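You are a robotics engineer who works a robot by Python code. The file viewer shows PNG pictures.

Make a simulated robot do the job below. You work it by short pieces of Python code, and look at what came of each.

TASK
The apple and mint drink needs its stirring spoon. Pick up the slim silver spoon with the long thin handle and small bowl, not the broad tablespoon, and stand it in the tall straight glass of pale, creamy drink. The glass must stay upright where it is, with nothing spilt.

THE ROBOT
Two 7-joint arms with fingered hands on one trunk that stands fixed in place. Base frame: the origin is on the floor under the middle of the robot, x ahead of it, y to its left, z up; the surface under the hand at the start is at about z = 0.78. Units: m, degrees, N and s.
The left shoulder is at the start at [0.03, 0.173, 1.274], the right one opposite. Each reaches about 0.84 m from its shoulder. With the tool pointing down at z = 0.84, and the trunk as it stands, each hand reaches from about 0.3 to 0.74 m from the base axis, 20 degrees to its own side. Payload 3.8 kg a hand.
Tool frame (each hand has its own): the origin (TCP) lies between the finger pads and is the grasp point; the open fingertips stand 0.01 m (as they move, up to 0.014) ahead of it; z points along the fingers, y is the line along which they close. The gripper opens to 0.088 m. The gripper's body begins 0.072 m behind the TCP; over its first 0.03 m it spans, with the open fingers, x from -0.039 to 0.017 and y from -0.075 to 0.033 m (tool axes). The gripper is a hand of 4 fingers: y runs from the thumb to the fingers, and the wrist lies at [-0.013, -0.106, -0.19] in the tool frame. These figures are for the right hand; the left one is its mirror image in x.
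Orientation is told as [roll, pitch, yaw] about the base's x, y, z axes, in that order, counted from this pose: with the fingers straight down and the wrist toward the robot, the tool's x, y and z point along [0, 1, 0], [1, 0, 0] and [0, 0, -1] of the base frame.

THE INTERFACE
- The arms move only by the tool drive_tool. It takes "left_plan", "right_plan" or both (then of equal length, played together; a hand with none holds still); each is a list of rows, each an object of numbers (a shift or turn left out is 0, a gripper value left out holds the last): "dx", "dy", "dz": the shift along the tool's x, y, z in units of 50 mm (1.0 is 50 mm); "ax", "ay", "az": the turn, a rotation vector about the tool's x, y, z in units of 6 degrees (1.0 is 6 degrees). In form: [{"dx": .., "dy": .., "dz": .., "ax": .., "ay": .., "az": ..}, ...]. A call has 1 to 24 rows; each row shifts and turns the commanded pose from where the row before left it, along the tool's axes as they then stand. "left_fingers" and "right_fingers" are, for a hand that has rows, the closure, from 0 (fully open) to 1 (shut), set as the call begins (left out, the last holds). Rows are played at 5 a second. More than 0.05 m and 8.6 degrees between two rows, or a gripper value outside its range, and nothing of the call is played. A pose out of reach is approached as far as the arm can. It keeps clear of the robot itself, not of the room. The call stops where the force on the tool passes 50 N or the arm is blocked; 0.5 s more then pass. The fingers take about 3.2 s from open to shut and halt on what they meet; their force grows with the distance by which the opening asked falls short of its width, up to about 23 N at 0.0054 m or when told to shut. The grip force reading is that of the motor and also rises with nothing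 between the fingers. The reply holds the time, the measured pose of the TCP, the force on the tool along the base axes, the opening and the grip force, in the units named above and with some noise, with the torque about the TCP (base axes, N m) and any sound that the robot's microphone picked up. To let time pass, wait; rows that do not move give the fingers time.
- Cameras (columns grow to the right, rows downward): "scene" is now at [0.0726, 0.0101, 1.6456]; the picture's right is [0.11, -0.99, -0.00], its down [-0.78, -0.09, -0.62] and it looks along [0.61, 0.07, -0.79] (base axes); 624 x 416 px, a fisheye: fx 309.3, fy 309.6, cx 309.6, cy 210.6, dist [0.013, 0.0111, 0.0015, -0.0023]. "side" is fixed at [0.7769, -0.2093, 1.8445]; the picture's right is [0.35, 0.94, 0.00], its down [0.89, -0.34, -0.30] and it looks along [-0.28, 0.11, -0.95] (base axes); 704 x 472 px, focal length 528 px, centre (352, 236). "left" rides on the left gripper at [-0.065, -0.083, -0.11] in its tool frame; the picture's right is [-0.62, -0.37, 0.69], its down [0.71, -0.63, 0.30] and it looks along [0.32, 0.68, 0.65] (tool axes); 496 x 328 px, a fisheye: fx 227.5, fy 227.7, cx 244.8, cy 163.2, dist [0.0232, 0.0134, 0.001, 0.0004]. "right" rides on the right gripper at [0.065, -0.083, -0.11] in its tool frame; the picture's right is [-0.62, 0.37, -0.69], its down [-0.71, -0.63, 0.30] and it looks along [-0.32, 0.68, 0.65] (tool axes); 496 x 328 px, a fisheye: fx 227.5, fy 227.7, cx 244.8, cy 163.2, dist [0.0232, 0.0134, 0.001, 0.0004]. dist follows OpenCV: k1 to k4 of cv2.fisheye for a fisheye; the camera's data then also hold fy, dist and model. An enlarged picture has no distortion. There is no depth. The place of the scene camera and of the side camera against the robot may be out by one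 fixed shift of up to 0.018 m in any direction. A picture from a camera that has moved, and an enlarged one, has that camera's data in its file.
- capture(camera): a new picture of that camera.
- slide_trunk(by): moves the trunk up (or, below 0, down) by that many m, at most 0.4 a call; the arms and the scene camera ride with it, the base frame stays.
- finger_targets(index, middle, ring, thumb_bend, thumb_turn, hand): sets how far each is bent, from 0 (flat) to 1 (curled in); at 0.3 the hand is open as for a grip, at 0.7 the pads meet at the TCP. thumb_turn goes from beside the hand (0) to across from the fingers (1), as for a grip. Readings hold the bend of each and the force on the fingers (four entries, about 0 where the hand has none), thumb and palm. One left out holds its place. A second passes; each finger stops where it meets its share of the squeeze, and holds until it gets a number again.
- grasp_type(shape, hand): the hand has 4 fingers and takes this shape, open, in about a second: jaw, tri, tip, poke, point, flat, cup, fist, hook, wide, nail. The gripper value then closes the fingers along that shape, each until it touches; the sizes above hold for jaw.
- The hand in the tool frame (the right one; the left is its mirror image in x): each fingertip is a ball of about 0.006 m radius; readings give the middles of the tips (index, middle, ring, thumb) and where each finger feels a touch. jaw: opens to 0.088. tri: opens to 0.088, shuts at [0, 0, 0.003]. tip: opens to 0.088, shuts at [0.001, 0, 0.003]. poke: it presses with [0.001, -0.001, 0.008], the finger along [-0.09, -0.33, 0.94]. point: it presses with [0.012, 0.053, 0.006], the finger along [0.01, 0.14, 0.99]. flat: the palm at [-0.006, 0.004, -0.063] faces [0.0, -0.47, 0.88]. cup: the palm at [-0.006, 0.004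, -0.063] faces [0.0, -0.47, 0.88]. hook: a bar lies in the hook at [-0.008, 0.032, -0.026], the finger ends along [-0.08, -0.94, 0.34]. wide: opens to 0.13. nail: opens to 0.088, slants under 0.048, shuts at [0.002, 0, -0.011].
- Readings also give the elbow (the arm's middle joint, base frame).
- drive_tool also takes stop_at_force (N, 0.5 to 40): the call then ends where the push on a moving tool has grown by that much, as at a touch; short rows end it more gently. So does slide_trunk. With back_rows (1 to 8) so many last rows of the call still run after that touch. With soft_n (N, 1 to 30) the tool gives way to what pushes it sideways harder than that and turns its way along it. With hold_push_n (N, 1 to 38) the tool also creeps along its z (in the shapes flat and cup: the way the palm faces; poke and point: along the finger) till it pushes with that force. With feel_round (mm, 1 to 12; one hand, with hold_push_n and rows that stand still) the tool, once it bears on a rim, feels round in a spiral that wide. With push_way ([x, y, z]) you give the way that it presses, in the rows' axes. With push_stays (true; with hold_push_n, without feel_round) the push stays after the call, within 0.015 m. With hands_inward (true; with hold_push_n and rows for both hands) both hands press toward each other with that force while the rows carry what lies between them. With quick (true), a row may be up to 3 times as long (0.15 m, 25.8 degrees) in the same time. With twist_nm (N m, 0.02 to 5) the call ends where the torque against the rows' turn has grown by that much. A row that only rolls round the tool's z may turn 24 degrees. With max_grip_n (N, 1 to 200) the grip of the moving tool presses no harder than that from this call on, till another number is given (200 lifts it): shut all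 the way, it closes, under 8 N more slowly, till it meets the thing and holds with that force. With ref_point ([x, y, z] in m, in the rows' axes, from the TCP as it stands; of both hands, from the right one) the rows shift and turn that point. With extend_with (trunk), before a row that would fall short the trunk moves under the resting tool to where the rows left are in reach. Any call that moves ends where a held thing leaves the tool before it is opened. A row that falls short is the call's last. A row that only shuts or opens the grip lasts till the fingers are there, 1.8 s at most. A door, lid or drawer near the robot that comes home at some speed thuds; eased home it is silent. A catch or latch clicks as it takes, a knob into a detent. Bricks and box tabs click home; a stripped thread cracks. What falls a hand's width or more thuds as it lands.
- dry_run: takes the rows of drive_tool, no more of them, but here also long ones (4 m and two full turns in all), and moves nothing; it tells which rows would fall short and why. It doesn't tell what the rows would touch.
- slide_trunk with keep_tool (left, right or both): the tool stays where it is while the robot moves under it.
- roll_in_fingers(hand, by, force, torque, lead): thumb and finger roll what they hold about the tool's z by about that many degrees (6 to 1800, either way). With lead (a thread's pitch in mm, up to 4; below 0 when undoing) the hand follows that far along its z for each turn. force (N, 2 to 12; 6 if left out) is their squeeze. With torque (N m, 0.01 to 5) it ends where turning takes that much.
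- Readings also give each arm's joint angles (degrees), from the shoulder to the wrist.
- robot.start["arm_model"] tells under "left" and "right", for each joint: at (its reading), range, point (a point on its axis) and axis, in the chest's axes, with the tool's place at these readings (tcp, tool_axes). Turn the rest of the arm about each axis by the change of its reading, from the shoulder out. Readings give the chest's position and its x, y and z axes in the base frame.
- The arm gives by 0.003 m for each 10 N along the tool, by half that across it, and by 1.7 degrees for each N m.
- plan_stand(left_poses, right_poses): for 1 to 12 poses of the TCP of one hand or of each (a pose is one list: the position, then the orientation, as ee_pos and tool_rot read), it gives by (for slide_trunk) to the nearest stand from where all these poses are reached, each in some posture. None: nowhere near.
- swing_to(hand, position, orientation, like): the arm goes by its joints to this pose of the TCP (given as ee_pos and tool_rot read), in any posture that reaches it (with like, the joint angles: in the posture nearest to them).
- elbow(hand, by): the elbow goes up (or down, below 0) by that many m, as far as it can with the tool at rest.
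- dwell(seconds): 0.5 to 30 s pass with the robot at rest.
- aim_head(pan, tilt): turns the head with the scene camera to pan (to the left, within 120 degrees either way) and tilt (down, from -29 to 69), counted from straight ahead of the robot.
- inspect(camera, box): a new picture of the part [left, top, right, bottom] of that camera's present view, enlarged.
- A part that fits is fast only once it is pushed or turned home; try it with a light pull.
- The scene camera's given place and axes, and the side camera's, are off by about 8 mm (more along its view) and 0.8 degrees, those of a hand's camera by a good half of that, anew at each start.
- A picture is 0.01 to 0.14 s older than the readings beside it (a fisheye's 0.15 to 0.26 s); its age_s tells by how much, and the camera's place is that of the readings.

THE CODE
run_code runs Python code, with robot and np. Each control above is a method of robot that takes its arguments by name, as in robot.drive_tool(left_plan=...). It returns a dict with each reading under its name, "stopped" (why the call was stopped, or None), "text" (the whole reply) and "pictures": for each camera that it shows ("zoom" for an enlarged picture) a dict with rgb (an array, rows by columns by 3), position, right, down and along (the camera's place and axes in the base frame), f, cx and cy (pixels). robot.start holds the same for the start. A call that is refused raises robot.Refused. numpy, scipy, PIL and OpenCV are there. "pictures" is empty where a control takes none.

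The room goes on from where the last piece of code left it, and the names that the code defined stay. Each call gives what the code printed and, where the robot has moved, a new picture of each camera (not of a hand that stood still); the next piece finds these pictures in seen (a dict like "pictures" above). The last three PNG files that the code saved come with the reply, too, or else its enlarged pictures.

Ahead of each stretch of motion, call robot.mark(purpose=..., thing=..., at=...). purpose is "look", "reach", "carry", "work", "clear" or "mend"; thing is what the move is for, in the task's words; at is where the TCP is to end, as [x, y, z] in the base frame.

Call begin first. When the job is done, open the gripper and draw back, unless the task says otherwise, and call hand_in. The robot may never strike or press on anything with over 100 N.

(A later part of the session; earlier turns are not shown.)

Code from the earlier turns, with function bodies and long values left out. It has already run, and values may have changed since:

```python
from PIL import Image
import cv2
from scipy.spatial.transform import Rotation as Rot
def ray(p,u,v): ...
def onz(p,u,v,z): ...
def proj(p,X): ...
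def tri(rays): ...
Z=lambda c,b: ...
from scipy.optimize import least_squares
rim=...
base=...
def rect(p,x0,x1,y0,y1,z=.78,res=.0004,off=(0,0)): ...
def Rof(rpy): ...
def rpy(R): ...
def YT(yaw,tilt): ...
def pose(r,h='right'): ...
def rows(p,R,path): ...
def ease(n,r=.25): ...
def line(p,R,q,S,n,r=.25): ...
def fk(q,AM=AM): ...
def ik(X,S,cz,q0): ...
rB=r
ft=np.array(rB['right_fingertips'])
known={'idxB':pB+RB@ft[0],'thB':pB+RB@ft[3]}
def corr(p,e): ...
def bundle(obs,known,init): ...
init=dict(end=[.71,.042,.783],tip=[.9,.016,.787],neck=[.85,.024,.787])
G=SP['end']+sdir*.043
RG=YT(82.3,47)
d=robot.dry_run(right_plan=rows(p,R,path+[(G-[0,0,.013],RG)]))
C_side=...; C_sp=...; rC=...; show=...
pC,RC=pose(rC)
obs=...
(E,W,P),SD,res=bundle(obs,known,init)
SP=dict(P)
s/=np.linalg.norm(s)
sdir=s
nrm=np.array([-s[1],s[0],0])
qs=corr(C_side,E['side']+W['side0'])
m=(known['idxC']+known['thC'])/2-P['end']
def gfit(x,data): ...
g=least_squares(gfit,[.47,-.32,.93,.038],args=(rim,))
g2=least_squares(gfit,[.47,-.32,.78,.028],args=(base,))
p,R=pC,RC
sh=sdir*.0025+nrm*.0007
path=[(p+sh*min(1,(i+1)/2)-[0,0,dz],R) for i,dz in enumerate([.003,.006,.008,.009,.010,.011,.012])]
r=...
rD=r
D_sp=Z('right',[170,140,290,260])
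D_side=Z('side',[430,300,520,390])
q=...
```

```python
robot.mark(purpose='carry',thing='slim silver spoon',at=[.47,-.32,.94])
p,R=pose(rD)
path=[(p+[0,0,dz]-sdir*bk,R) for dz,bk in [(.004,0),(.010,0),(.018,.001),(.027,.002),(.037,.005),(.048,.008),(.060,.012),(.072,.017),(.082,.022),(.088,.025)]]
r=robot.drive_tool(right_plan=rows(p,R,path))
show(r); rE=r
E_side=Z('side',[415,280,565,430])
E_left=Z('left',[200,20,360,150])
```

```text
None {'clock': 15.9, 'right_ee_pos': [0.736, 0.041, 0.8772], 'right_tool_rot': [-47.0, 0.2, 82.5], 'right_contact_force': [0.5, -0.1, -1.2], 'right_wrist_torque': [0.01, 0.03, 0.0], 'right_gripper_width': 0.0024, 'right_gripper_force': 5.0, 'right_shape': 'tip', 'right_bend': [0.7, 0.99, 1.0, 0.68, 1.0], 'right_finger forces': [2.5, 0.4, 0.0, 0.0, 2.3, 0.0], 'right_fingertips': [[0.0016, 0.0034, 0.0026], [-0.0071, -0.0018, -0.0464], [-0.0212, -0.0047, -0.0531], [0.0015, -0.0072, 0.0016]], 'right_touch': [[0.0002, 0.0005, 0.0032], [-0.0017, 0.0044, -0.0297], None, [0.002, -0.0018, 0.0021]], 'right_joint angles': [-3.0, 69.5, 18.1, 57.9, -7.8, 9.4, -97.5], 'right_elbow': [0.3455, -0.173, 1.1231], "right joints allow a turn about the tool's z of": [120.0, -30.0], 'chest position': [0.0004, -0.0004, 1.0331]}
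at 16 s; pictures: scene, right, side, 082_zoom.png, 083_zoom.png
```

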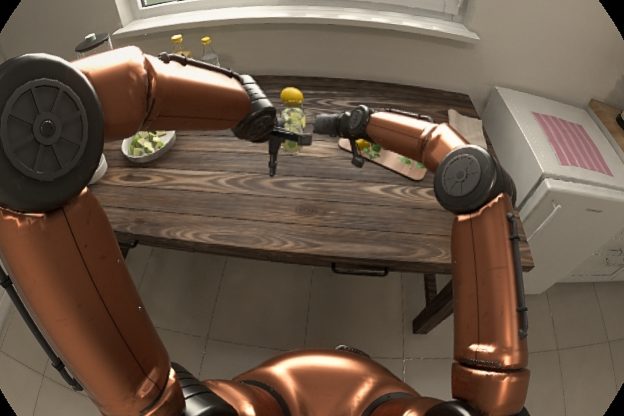

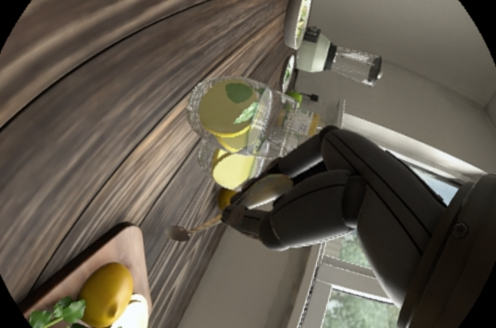

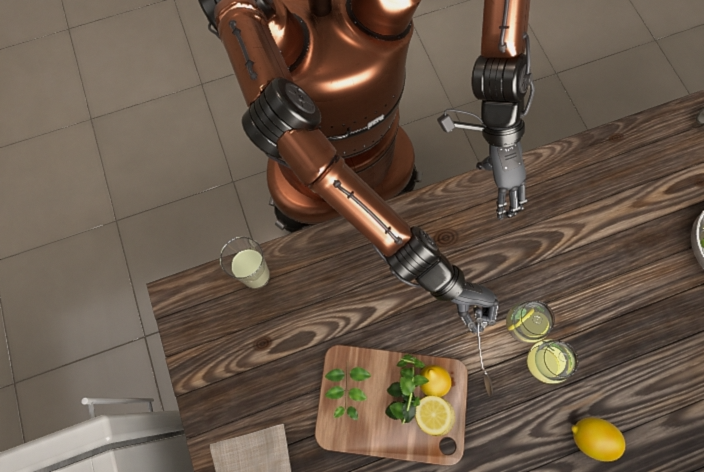

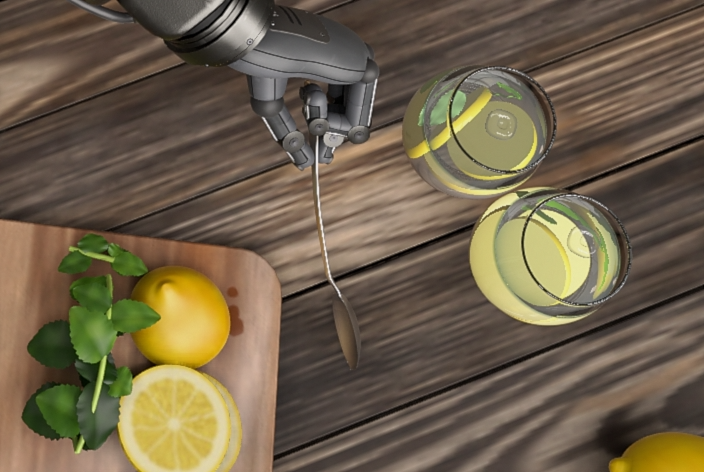

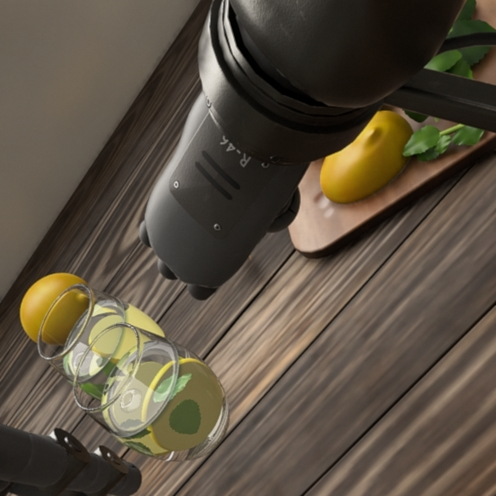

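```python
E_r=Z('right',[160,135,305,280]); E_s2=Z('side',[445,290,525,405]); E_r2=Z('right',[215,160,300,245])
for n,q in (('E_r',E_r),('E_s2',E_s2),('E_r2',E_r2)):
    im=cv2.resize(q['rgb'],None,fx=2,fy=2,interpolation=cv2.INTER_CUBIC)
    Image.fromarray((255*(im/255.)**.65).astype(np.uint8)).save(n+'.png')
print(robot.capture(camera='right')['text'])
```

```text
taken
at 16 s; pictures: E_r.png, E_s2.png, E_r2.png
```

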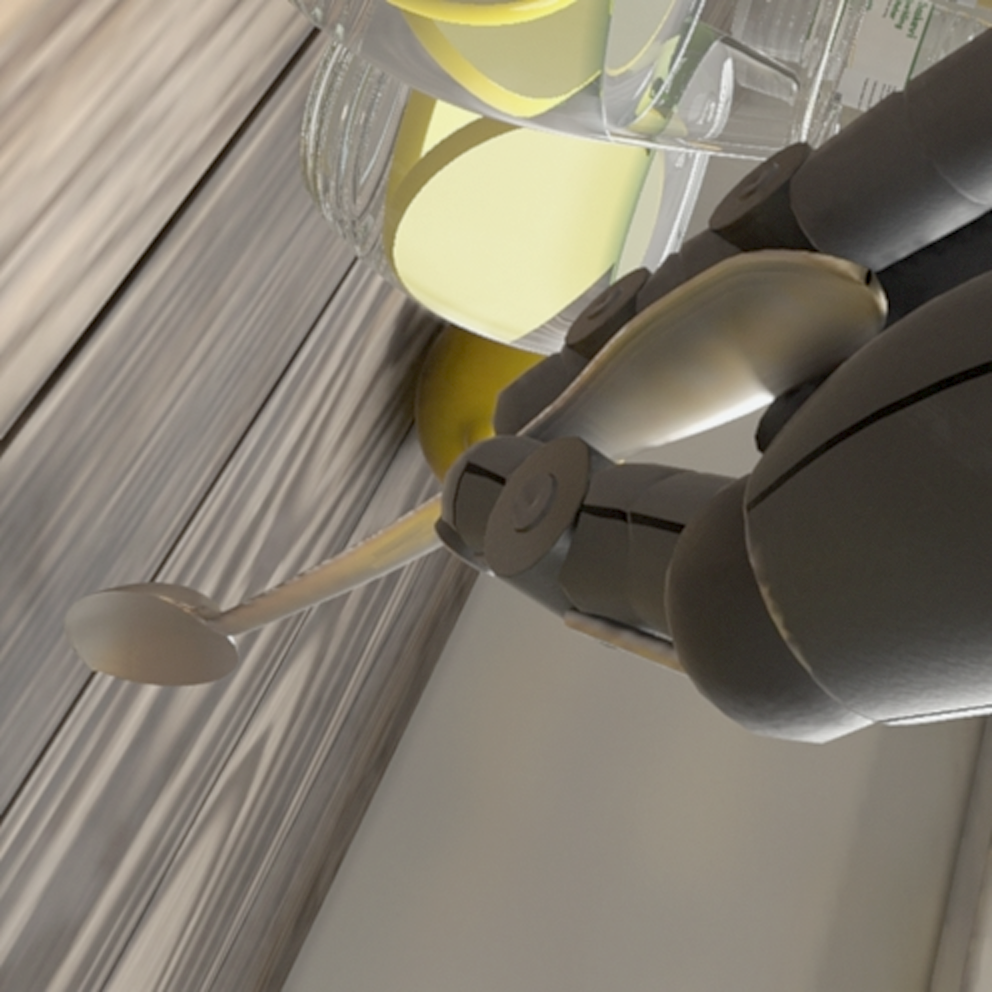

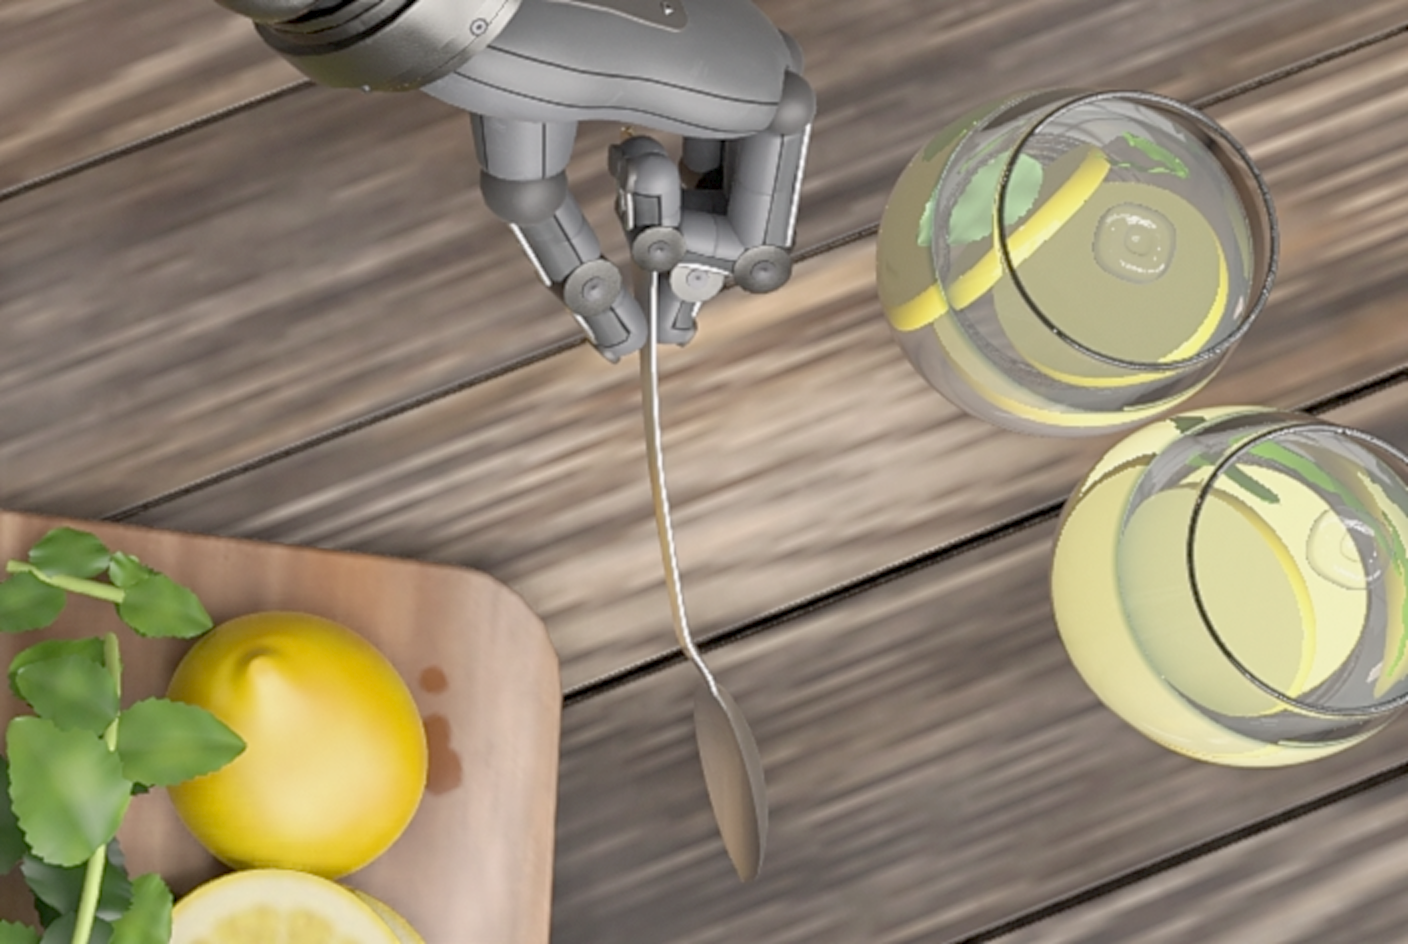

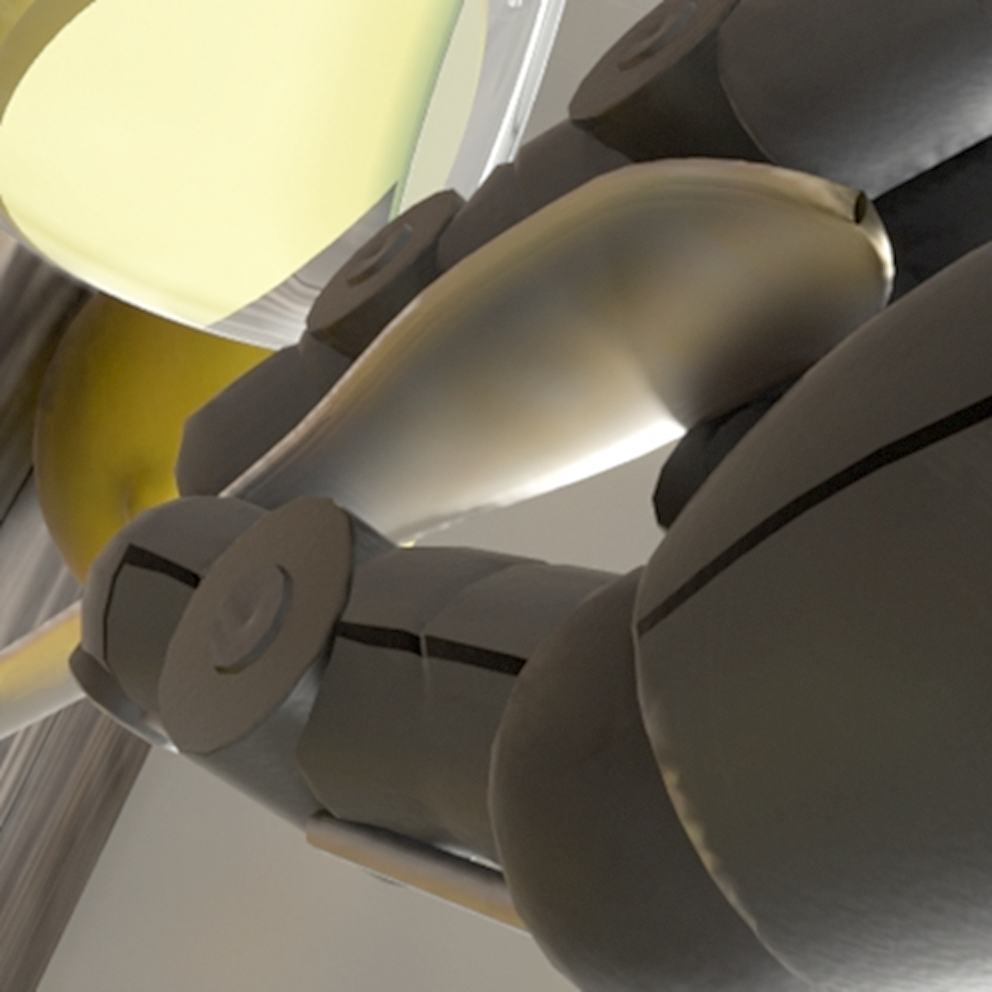

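```python
pE,RE=pose(rE)
qr=corr(E_r,E['right']); qs=corr(E_s2,E['side']+W['side0'])
T={}
for n,a,b_ in (('end',(869,278),(626,131)),('neck',(218,622),(716,688)),('tip',(70,640),(750,881))):
    X,e=tri([ray(qr,a[0]/2,a[1]/2),ray(qs,b_[0]/2,b_[1]/2)]);T[n]=RE.T@(X-pE);print(n,X,e,T[n])
print(np.linalg.norm(T['tip']-T['end']))
for c in ('side','right','scene'):
    for nm,dat,z in (('rim',rim,.93),('base',base,.782)):
        pp,uv=dat[c];Pq=np.array([onz(corr(pp,E[c]+W[c+'0']),u,v,z) for u,v in uv])[:,:2]
        print(c,nm,least_squares(lambda x:np.linalg.norm(Pq-x[:2],axis=1)-x[2],[*Pq.mean(0),.04]).x)
```

```text
end [0.6985 0.0473 0.9014] [0.00044847572002651556, 0.0004474410669014939] [ 0.0082  0.0013 -0.0444]
neck [0.8174 0.0339 0.8241] [0.00012079960824669306, 0.0001171450085175102] [-0.0168  0.0037  0.0959]
tip [0.8618 0.0322 0.7843] [0.00023289345992213553, 0.00023120430276604164] [-0.018   0.0081  0.1554]
0.20158222635850043
side rim [ 0.4711 -0.3217  0.0384]
side base [ 0.4711 -0.3209  0.0275]
right rim [ 0.4736 -0.321   0.0378]
right base [ 0.4725 -0.3205  0.0275]
scene rim [ 0.4682 -0.3128  0.0372]
scene base [ 0.4684 -0.311   0.0265]
at 16 s; pictures: none, as the robot has not moved
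```

```python
GC=np.array([.4725,-.321])
def carry(yawF,tiltF,n=24,zF=1.125):
    RF=YT(yawF,tiltF); off=RF@T['tip']; F=np.r_[GC-off[:2],zF]
    c=[pE,pE+[-.05,0,.19],F+[.07,.11,.02],F]
    tt=np.linspace(0,1,400)[:,None]
    Bz=(1-tt)**3*c[0]+3*(1-tt)**2*tt*c[1]+3*(1-tt)*tt**2*c[2]+tt**3*c[3]
    L=np.r_[0,np.cumsum(np.linalg.norm(np.diff(Bz,axis=0),axis=1))];L/=L[-1]
    out=[]
    for u in ease(n,.3):
        X=np.array([np.interp(u,L,Bz[:,k]) for k in range(3)])
        w=.5*u+.5*(u*u*(3-2*u))
        out.append((X,YT(82.5+(yawF-82.5)*w,47+(tiltF-47)*w)))
    return out
for yawF in (10,25,40):
    path=carry(yawF,0)
    q=np.array(rE['right_joint angles'])
    for X,S in path: q,e=ik(X,S,1.033,q)
    print(yawF,q.round(0),e,fk(q)[2][3]+[0,0,1.033],robot.dry_run(right_plan=rows(pE,RE,path))['text'])
for X,S in carry(25,0): print(X,X+S@T['tip'])
```

```text
10 [-34.  -0. -44.  97.  -6.  45. -23.] 2.5116334834757907e-07 [ 0.0638 -0.29    1.334 ] every row is in reach
right fingertips at the last pose, as now bent (base frame): [[0.465, -0.301, 1.119], [0.46, -0.311, 1.169], [0.46, -0.326, 1.175], [0.454, -0.303, 1.12]]
25 [-12.   2. -27.  93.   9.  53. -49.] 6.094153727902487e-07 [ 0.0774 -0.2891  1.3325] every row is in reach
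right fingertips at the last pose, as now bent (base frame): [[0.46, -0.304, 1.119], [0.458, -0.315, 1.169], [0.461, -0.329, 1.175], [0.45, -0.309, 1.12]]
40 [  4.   6. -14.  87.  16.  63. -67.] 5.563538207212987e-07 [ 0.0978 -0.2949  1.3262] every row is in reach
right fingertips at the last pose, as now bent (base frame): [[0.456, -0.308, 1.119], [0.457, -0.319, 1.169], [0.464, -0.331, 1.175], [0.447, -0.315, 1.12]]
[0.7354 0.041  0.8794] [0.8611 0.0323 0.7864]
[0.7336 0.0408 0.8861] [0.8587 0.0314 0.7923]
[0.7303 0.0401 0.8971] [0.8544 0.0293 0.8021]
[0.7252 0.0382 0.9122] [0.8476 0.0253 0.8153]
[0.7178 0.0341 0.9311] [0.8377 0.0183 0.8315]
[0.7078 0.0269 0.9532] [0.824  0.0073 0.8499]
[0.6948 0.0155 0.9775] [ 0.8056 -0.0087  0.8695]
[ 0.6791 -0.0003  1.002 ] [ 0.783  -0.0294  0.8884]
[ 0.6626 -0.0188  1.0239] [ 0.7584 -0.0521  0.9046]
[ 0.6454 -0.0393  1.0434] [ 0.7324 -0.076   0.9184]
[ 0.6278 -0.0614  1.0605] [ 0.7054 -0.1004  0.9302]
[ 0.6099 -0.0848  1.0756] [ 0.6779 -0.1247  0.9402]
[ 0.5918 -0.1093  1.0887] [ 0.6503 -0.1487  0.9488]
[ 0.5736 -0.1346  1.0999] [ 0.6231 -0.1722  0.9561]
[ 0.5554 -0.1606  1.1093] [ 0.5965 -0.1952  0.9622]
[ 0.5372 -0.1871  1.1169] [ 0.571  -0.218   0.9671]
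[ 0.5189 -0.2141  1.1227] [ 0.5465 -0.2407  0.9708]
[ 0.5025 -0.2388  1.1263] [ 0.5255 -0.2614  0.973 ]
[ 0.4887 -0.2599  1.1278] [ 0.5085 -0.2792  0.9736]
[ 0.4774 -0.2773  1.128 ] [ 0.4951 -0.294   0.9732]
[ 0.4687 -0.2908  1.1273] [ 0.485  -0.3057  0.9722]
[ 0.4625 -0.3004  1.1262] [ 0.478  -0.3142  0.9709]
[ 0.4588 -0.3062  1.1253] [ 0.4739 -0.3193  0.97  ]
[ 0.4576 -0.3081  1.125 ] [ 0.4725 -0.321   0.9696]
at 16 s; pictures: scene, side
```

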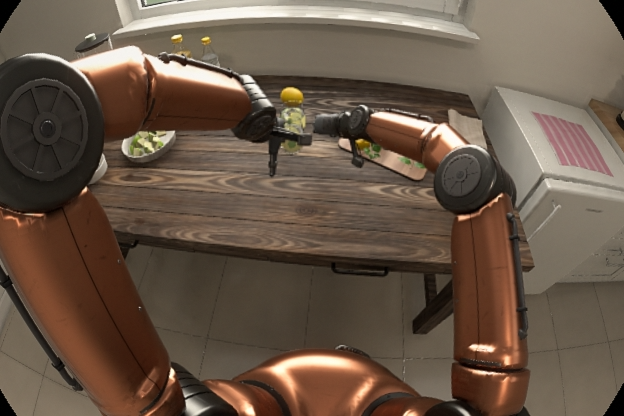

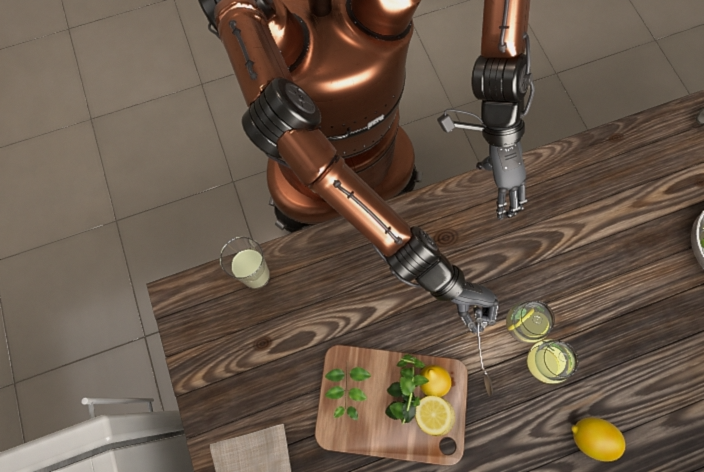

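```python
robot.mark(purpose='carry',thing='slim silver spoon',at=[.464,-.308,.943])
path=carry(25,0)
r=robot.drive_tool(right_plan=rows(pE,RE,path))
show(r); rF=r
pF,RF=pose(r)
F_side=Z('side',[170,175,290,295])
print(proj(r['pictures']['right'],np.array([pF+RF@T['tip'],[*GC,.93],[*GC,.78]])) if 'right' in r['pictures'] else None)
F_r=Z('right',[130,180,250,300])
for n,q in (('F_side',F_side),('F_r',F_r)):
    Image.fromarray(cv2.resize(q['rgb'],None,fx=2,fy=2,interpolation=cv2.INTER_CUBIC)).save(n+'.png')
```

```text
stopped in row 14 (right hand): the held thing left the tool; the commanded pose is now the measured one {'clock': 19.1, 'right_ee_pos': [0.5792, -0.1298, 1.0922], 'right_tool_rot': [-17.3, -0.1, 46.3], 'right_contact_force': [-0.1, -0.1, -0.2], 'right_wrist_torque': [0.03, 0.03, 0.03], 'right_gripper_width': 0.0001, 'right_gripper_force': 9.6, 'right_shape': 'tip', 'right_bend': [0.7, 1.0, 1.0, 0.69, 1.0], 'right_finger forces': [0.0, 0.1, 0.0, 0.0, 0.1, 0.0], 'right_fingertips': [[0.0024, 0.0024, 0.0032], [-0.0075, -0.0024, -0.0485], [-0.0209, -0.0039, -0.0546], [-0.0002, -0.0063, 0.0019]], 'right_joint angles': [-25.1, 23.6, -20.4, 84.5, 4.1, 37.5, -52.3], 'right_elbow': [0.1802, -0.2169, 1.3173], "right joints allow a turn about the tool's z of": [160.0, -70.0], 'chest position': [-0.0001, -0.0008, 1.033]}
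None
at 19 s; pictures: scene, right, side, F_side.png, F_r.png
```

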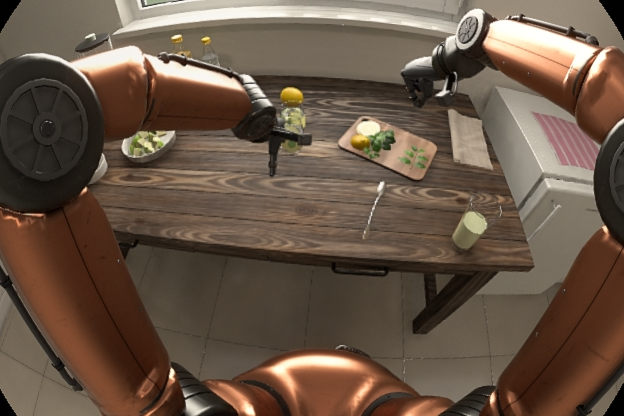

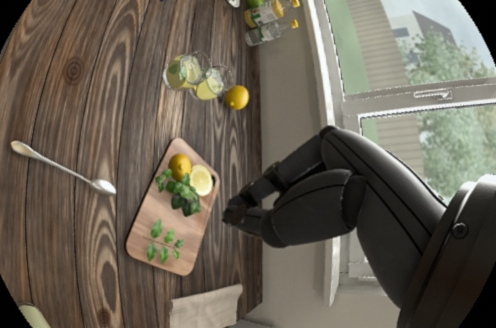

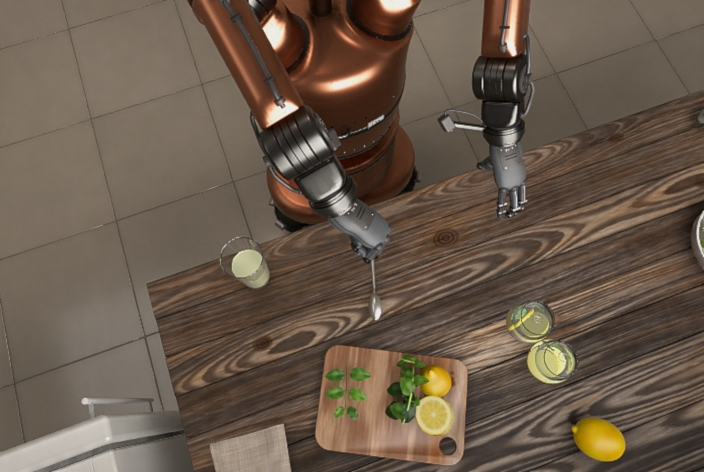

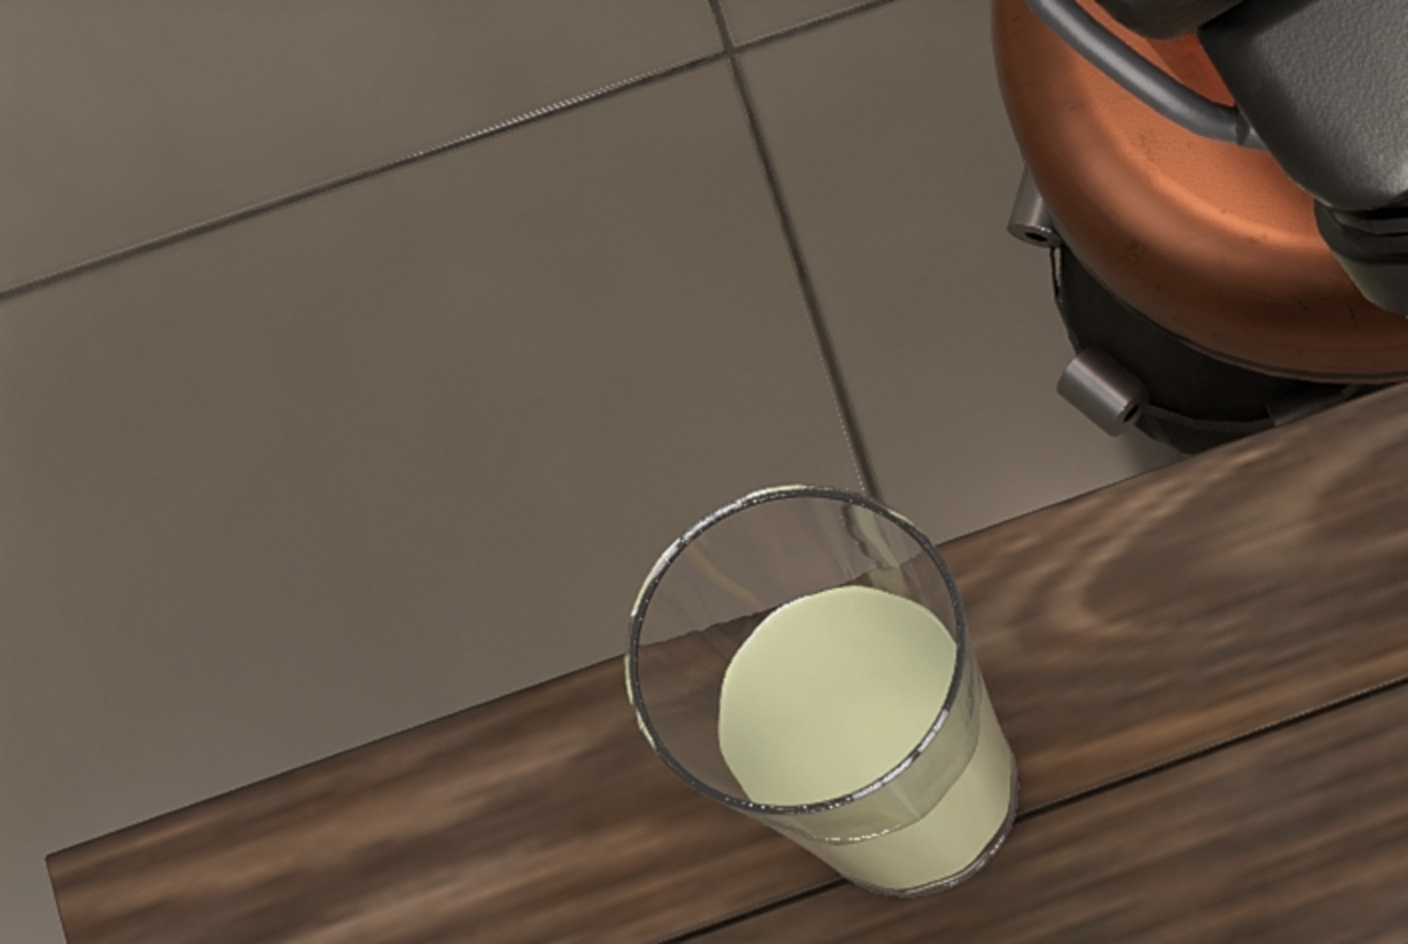

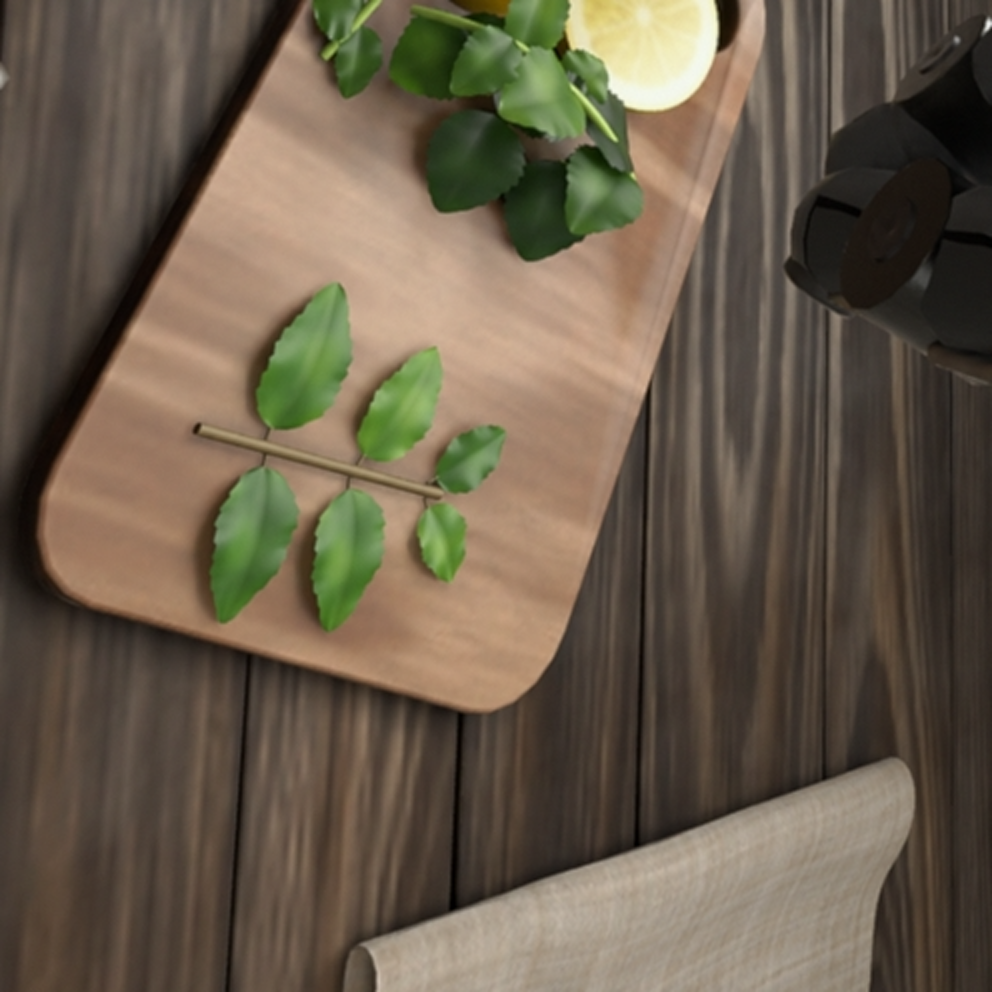

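```python
print(rF['text'][-600:])
F_r=Z('right',[0,110,125,235]); F_sc=Z('scene',[338,172,410,244]); F_side=Z('side',[335,245,415,325]); F_left=robot.capture(camera='left')['pictures']['left']
print(proj(F_left,np.array([[.46,-.07,.785],[.65,-.14,.785]])))
Image.fromarray(cv2.resize(F_r['rgb'],None,fx=2,fy=2,interpolation=cv2.INTER_CUBIC)).save('F_r.png')
Image.fromarray(np.hstack([F_sc['rgb'],cv2.resize(F_side['rgb'],(931,624))])).save('F_2.png')
now=robot.capture(camera='side')['pictures']['side']['rgb']
Image.fromarray(np.hstack([cv2.absdiff(now,robot.start['pictures']['side']['rgb']),cv2.resize(F_left['rgb'],(714,472))])).save('diff.png')
```

```text
ps: [[0.0024, 0.0024, 0.0032], [-0.0075, -0.0024, -0.0485], [-0.0209, -0.0039, -0.0546], [-0.0002, -0.0063, 0.0019]]
right_joint angles: [-25.1, 23.6, -20.4, 84.5, 4.1, 37.5, -52.3]
right_elbow: [0.1802, -0.2169, 1.3173]
right joints allow a turn about the tool's z of: [160.0, -70.0]
trunk travel left (down, up): [-0.04, 0.55]
chest position: [-0.0001, -0.0008, 1.033]
chest axes: [[1.0, 0.0001, 0.0001], [-0.0001, 1.0, 0.0003], [-0.0001, -0.0003, 1.0]]
head pan, tilt: [6.3, 51.9]
heard: thud
stopped in row 14 (right hand): the held thing left the tool; the commanded pose is now the measured one
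[[496.5168 143.5906]
 [410.7078  41.7291]]
at 20 s; pictures: F_r.png, F_2.png, diff.png
```

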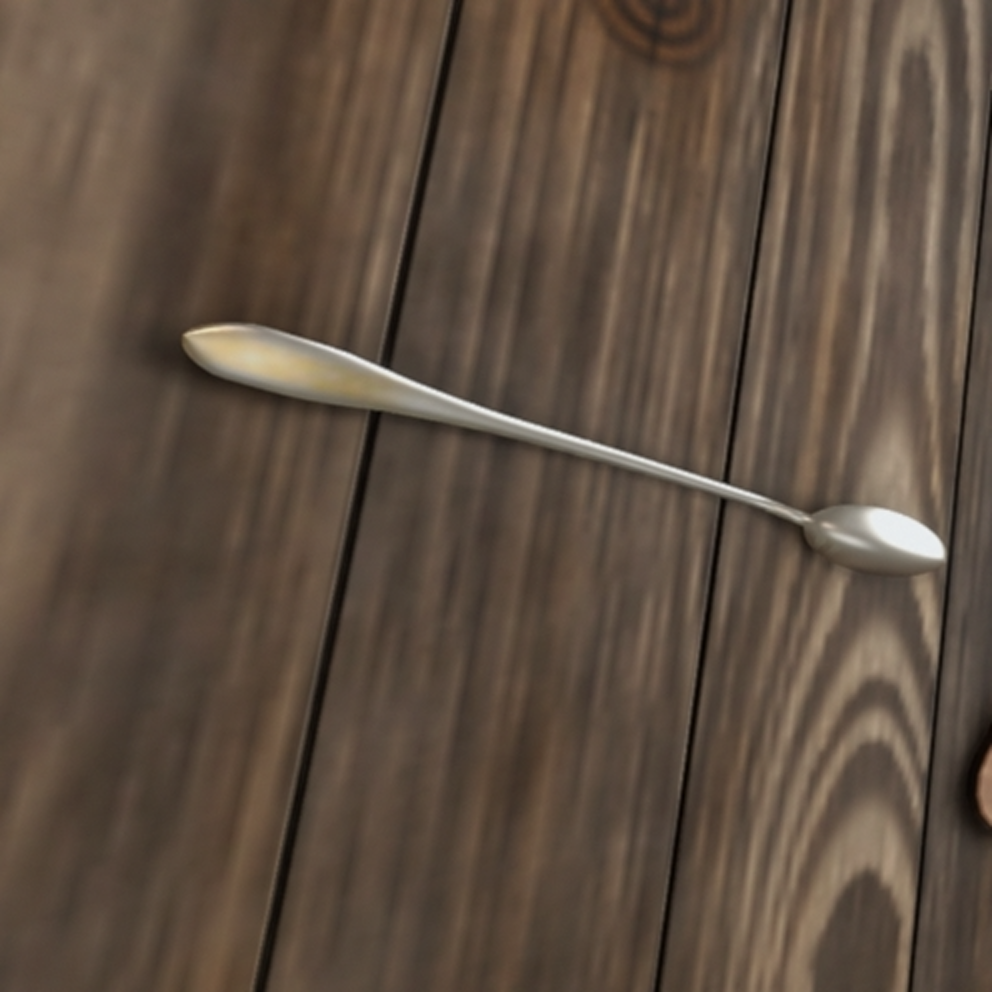

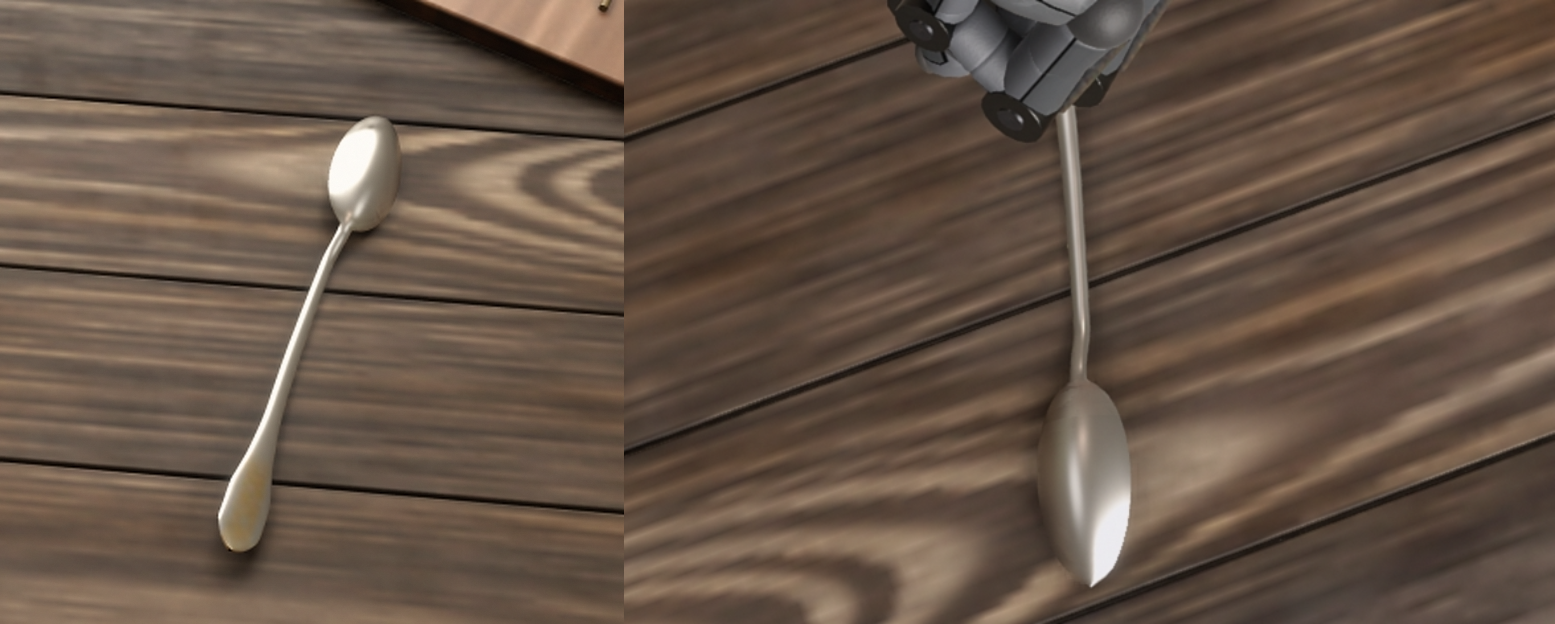

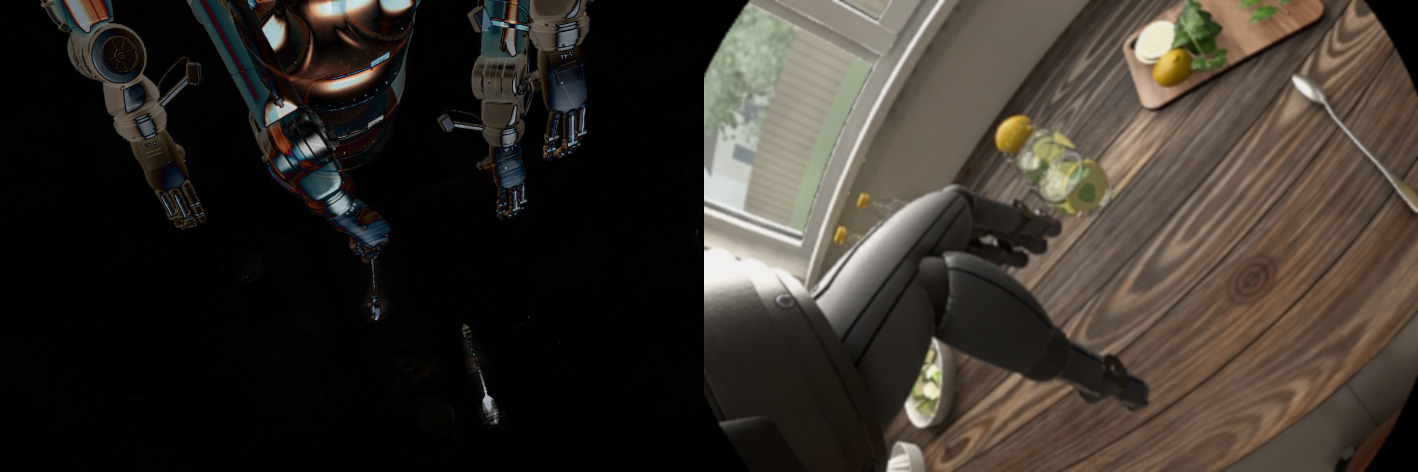

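```python
F_l=Z('left',[396,45,496,160])
Image.fromarray(cv2.resize(F_l['rgb'],None,fx=2,fy=2,interpolation=cv2.INTER_CUBIC)).save('F_l.png')
k=472/624
obs2=obs+[('right','F',F_r,'end2',(91.5,168.5)),('right','F',F_r,'neck2',(404,260)),('right','F',F_r,'tip2',(472.5,278.5)),
('scene','SF',F_sc,'end2',(230,550)),('scene','SF',F_sc,'neck2',(349,224)),('scene','SF',F_sc,'tip2',(380,117)),
('side','side0',F_side,'neck2',((1079-624)*k,381*k)),('side','side0',F_side,'tip2',((1090-624)*k,586*k))]
init2=dict(init,end2=[.45,-.07,.79],neck2=[.6,-.12,.785],tip2=[.65,-.14,.785])
(E,W,P),SD,res=bundle(obs2,known,init2);print(P,res[-8:].round(1).tolist())
s2=P['tip2']-P['end2'];print(np.linalg.norm(s2),np.degrees(np.arctan2(s2[1],s2[0])))
print('table edge',onz(corr(robot.start['pictures']['side'],E['side']),420,187,.78))
```

```text
{'end': array([0.7151, 0.0442, 0.7819]), 'tip': array([0.9117, 0.0173, 0.785 ]), 'neck': array([0.8566, 0.0265, 0.786 ]), 'end2': array([ 0.4568, -0.0668,  0.7875]), 'neck2': array([ 0.593 , -0.1075,  0.786 ]), 'tip2': array([ 0.6444, -0.122 ,  0.7843])} [[0.2, -0.6], [-0.2, -0.1], [-0.1, 0.8], [0.6, 0.3], [-0.8, -0.4], [0.4, 0.1], [-0.9, 0.2], [1.2, -0.2]]
0.1954815802049972 -16.388696833778898
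table edge [0.4058 0.0754 0.78  ]
at 20 s; pictures: F_l.png
```

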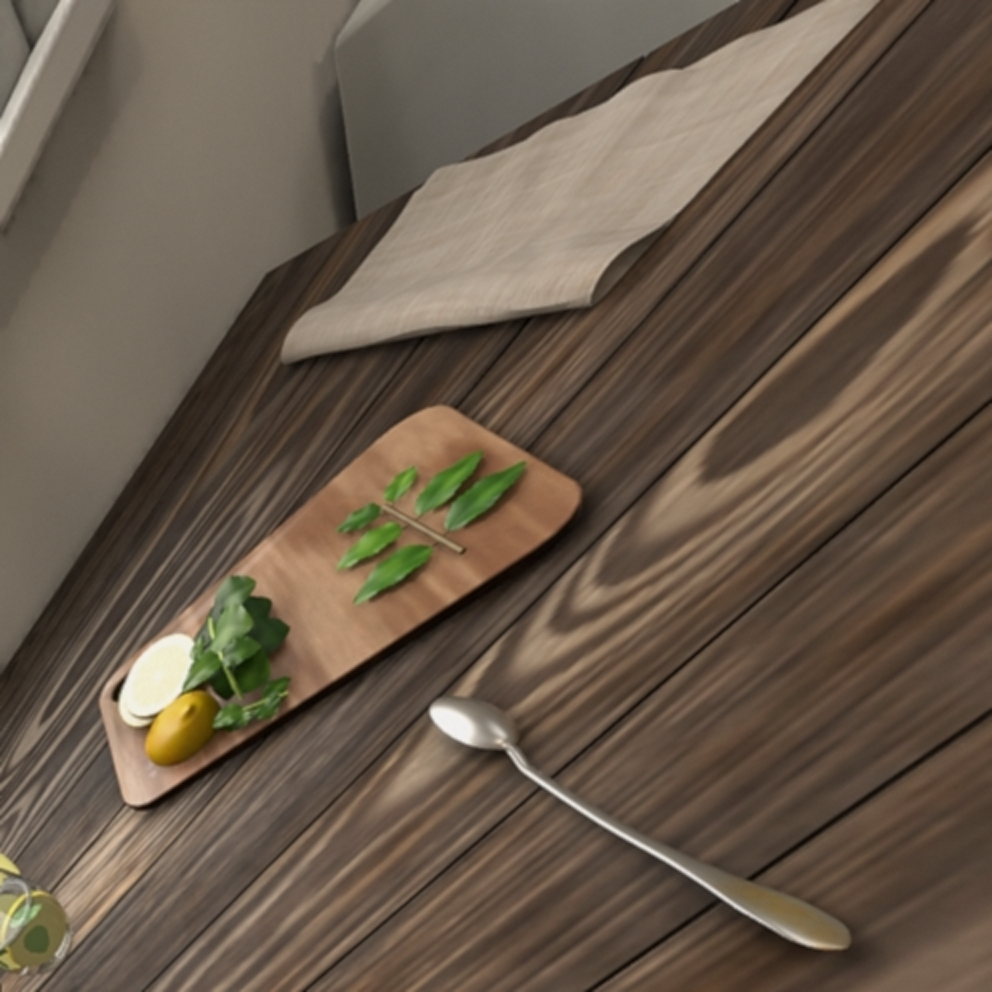

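```python
obs2+=[('left','LF',F_l,'end2',(425,471.5)),('left','LF',F_l,'neck2',(254,371)),('left','LF',F_l,'tip2',(215.5,353))]
(E,W,P),SD,res=bundle(obs2,known,init2);print({k_:v for k_,v in P.items() if '2' in k_},res[-11:].round(1).tolist())
s2=P['tip2']-P['end2'];print(np.linalg.norm(s2),np.degrees(np.arctan2(s2[1],s2[0])))
s2[2]=0;s2/=np.linalg.norm(s2);n2=np.array([-s2[1],s2[0],0])
def rect2(p,z,res=.0002):
    a=np.arange(-.015,.21,res);b=np.arange(.022,-.028,-res);A,B=np.meshgrid(a,b)
    X=P['end2']*[1,1,0]+A.reshape(-1,1)*s2+B.reshape(-1,1)*n2+[0,0,z]
    uv=proj(p,X).astype(np.float32)
    im=cv2.remap(np.ascontiguousarray(p['rgb']),uv[:,0].reshape(A.shape),uv[:,1].reshape(A.shape),cv2.INTER_CUBIC)
    for d in np.arange(0,.2,.01): cv2.line(im,(int((d+.015)/res),0),(int((d+.015)/res),12),(0,255,0),1)
    im[int(.022/res),::4]=(0,255,0)
    return im
views=[corr(F_r,E['right']+W['F']),corr(F_l,E['left']+W['LF']),corr(F_sc,E['scene']+W['SF'])]
for v in views:
    d=P['end2']+s2*.03-v['position'];print('parallax per height',d@s2/-d[2],d@n2/-d[2])
Image.fromarray(np.vstack([rect2(v,.78) for v in views])).save('r2.png')
```

```text
{'end2': array([ 0.457 , -0.0669,  0.7895]), 'neck2': array([ 0.5935, -0.1073,  0.7869]), 'tip2': array([ 0.6454, -0.1212,  0.7834])} [[-0.0, -0.6], [0.3, 0.1], [-0.1, 0.5], [0.8, 0.2], [-0.6, -0.8], [-0.1, 0.5], [-1.1, -0.1], [1.6, 0.3], [-0.2, -0.0], [0.3, 0.7], [0.5, -0.6]]
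0.19618983215255972 -16.082982286917563
parallax per height 0.036207362557750616 0.14554283557252828
parallax per height 0.2807034672141224 -0.44241501289503454
parallax per height 0.6923176958258132 0.04441377269105554
at 20 s; pictures: r2.png
```

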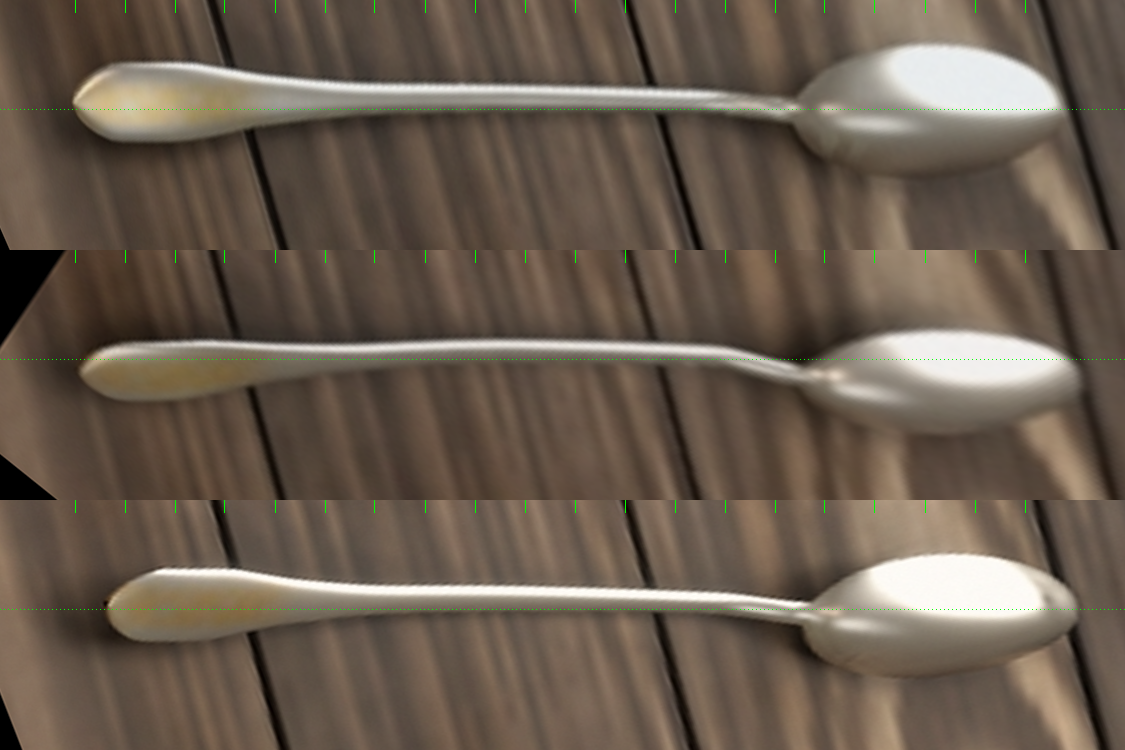

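```python
yaw2=np.degrees(np.arctan2(s2[1],s2[0]))+90+.7
G2=P['end2']+s2*.023+n2*.001; G2[2]=.802
RG2=YT(yaw2,0)
p,R=pose(rF)
def bez(c,n,r=.3):
    tt=np.linspace(0,1,400)[:,None]
    Bz=(1-tt)**3*c[0]+3*(1-tt)**2*tt*c[1]+3*(1-tt)*tt**2*c[2]+tt**3*c[3]
    L=np.r_[0,np.cumsum(np.linalg.norm(np.diff(Bz,axis=0),axis=1))];L/=L[-1]
    return [(u,np.array([np.interp(u,L,Bz[:,k]) for k in range(3)])) for u in ease(n,r)]
w=Rot.from_matrix(R.T@RG2).as_rotvec()
path=[(X,R@Rot.from_rotvec(w*min(1,u/.9)).as_matrix()) for u,X in bez([p,p+[-.05,.03,-.08],G2+[0,0,.1],G2],14)]
def clear(path,q,cz=1.033):
    m=9
    for X,S in path:
        q,e=ik(X,S,cz,q);J=fk(q)[2]+[0,0,cz]
        for a,b_ in((J[3],J[5]),(J[5],J[6]+(J[6]-J[5])*.4)):
            for t in np.linspace(0,1,10):
                Y=a+(b_-a)*t; m=min(m,np.hypot(max(0,np.linalg.norm(Y[:2]-GC)-.04),max(0,Y[2]-.93)))
    return m,q.round(0),J[3]
print(clear(path,np.array(rF['right_joint angles'])))
d=robot.dry_run(right_plan=rows(p,R,path));print(d['text'])
if d['text'].startswith('every row'):
    robot.mark(purpose='mend',thing='slim silver spoon',at=[float(G2[0]),float(G2[1]),.79])
    r=robot.grasp_type(shape='tri',hand='right');print(r['right_fingertips'])
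    r=robot.drive_tool(right_plan=rows(p,R,path),right_fingers=.58,max_grip_n=200)
    show(r);rG=r
    G_r=Z('right',[160,130,300,270]); G_side=Z('side',[335,195,415,275])
    for n,q in (('G_r',G_r),('G_side',G_side)):
        Image.fromarray(cv2.resize(q['rgb'],None,fx=2,fy=2,interpolation=cv2.INTER_CUBIC)).save(n+'.png')
```

```text
(np.float64(0.12056363551171954), array([   9.,   46.,    9.,  105.,   25.,   24., -102.]), array([ 0.2821, -0.2759,  1.2093]))
every row is in reach
right fingertips at the last pose, as now bent (base frame): [[0.477, -0.07, 0.8], [0.486, -0.076, 0.852], [0.499, -0.082, 0.858], [0.478, -0.078, 0.801]]
[[0.0068, 0.0469, 0.0031], [-0.0068, 0.0413, 0.0031], [-0.0213, -0.0061, -0.0468], [-0.0002, -0.0482, 0.0018]]
None {'clock': 23.8, 'right_ee_pos': [0.4783, -0.073, 0.8035], 'right_tool_rot': [-0.1, -0.1, 74.5], 'right_contact_force': [0.2, 0.1, 0.2], 'right_wrist_torque': [-0.01, -0.01, 0.0], 'right_gripper_width': 0.0366, 'right_gripper_force': 0.1, 'right_shape': 'tri', 'right_bend': [0.54, 0.53, 0.95, 0.53, 1.0], 'right_finger forces': [0.1, 0.0, 0.1, 0.1, 0.0, 0.0], 'right_fingertips': [[0.0067, 0.0236, 0.0023], [-0.0068, 0.0246, 0.0035], [-0.0214, -0.0057, -0.0464], [0.0006, -0.0242, 0.0026]], 'right_joint angles': [9.3, 45.2, 9.0, 105.4, 26.1, 23.2, -103.1], 'right_elbow': [0.2844, -0.2764, 1.2108], "right joints allow a turn about the tool's z of": [360.0, -150.0], 'chest position': [0.0003, -0.0005, 1.0335]}
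at 24 s; pictures: scene, right, side, G_r.png, G_side.png
```

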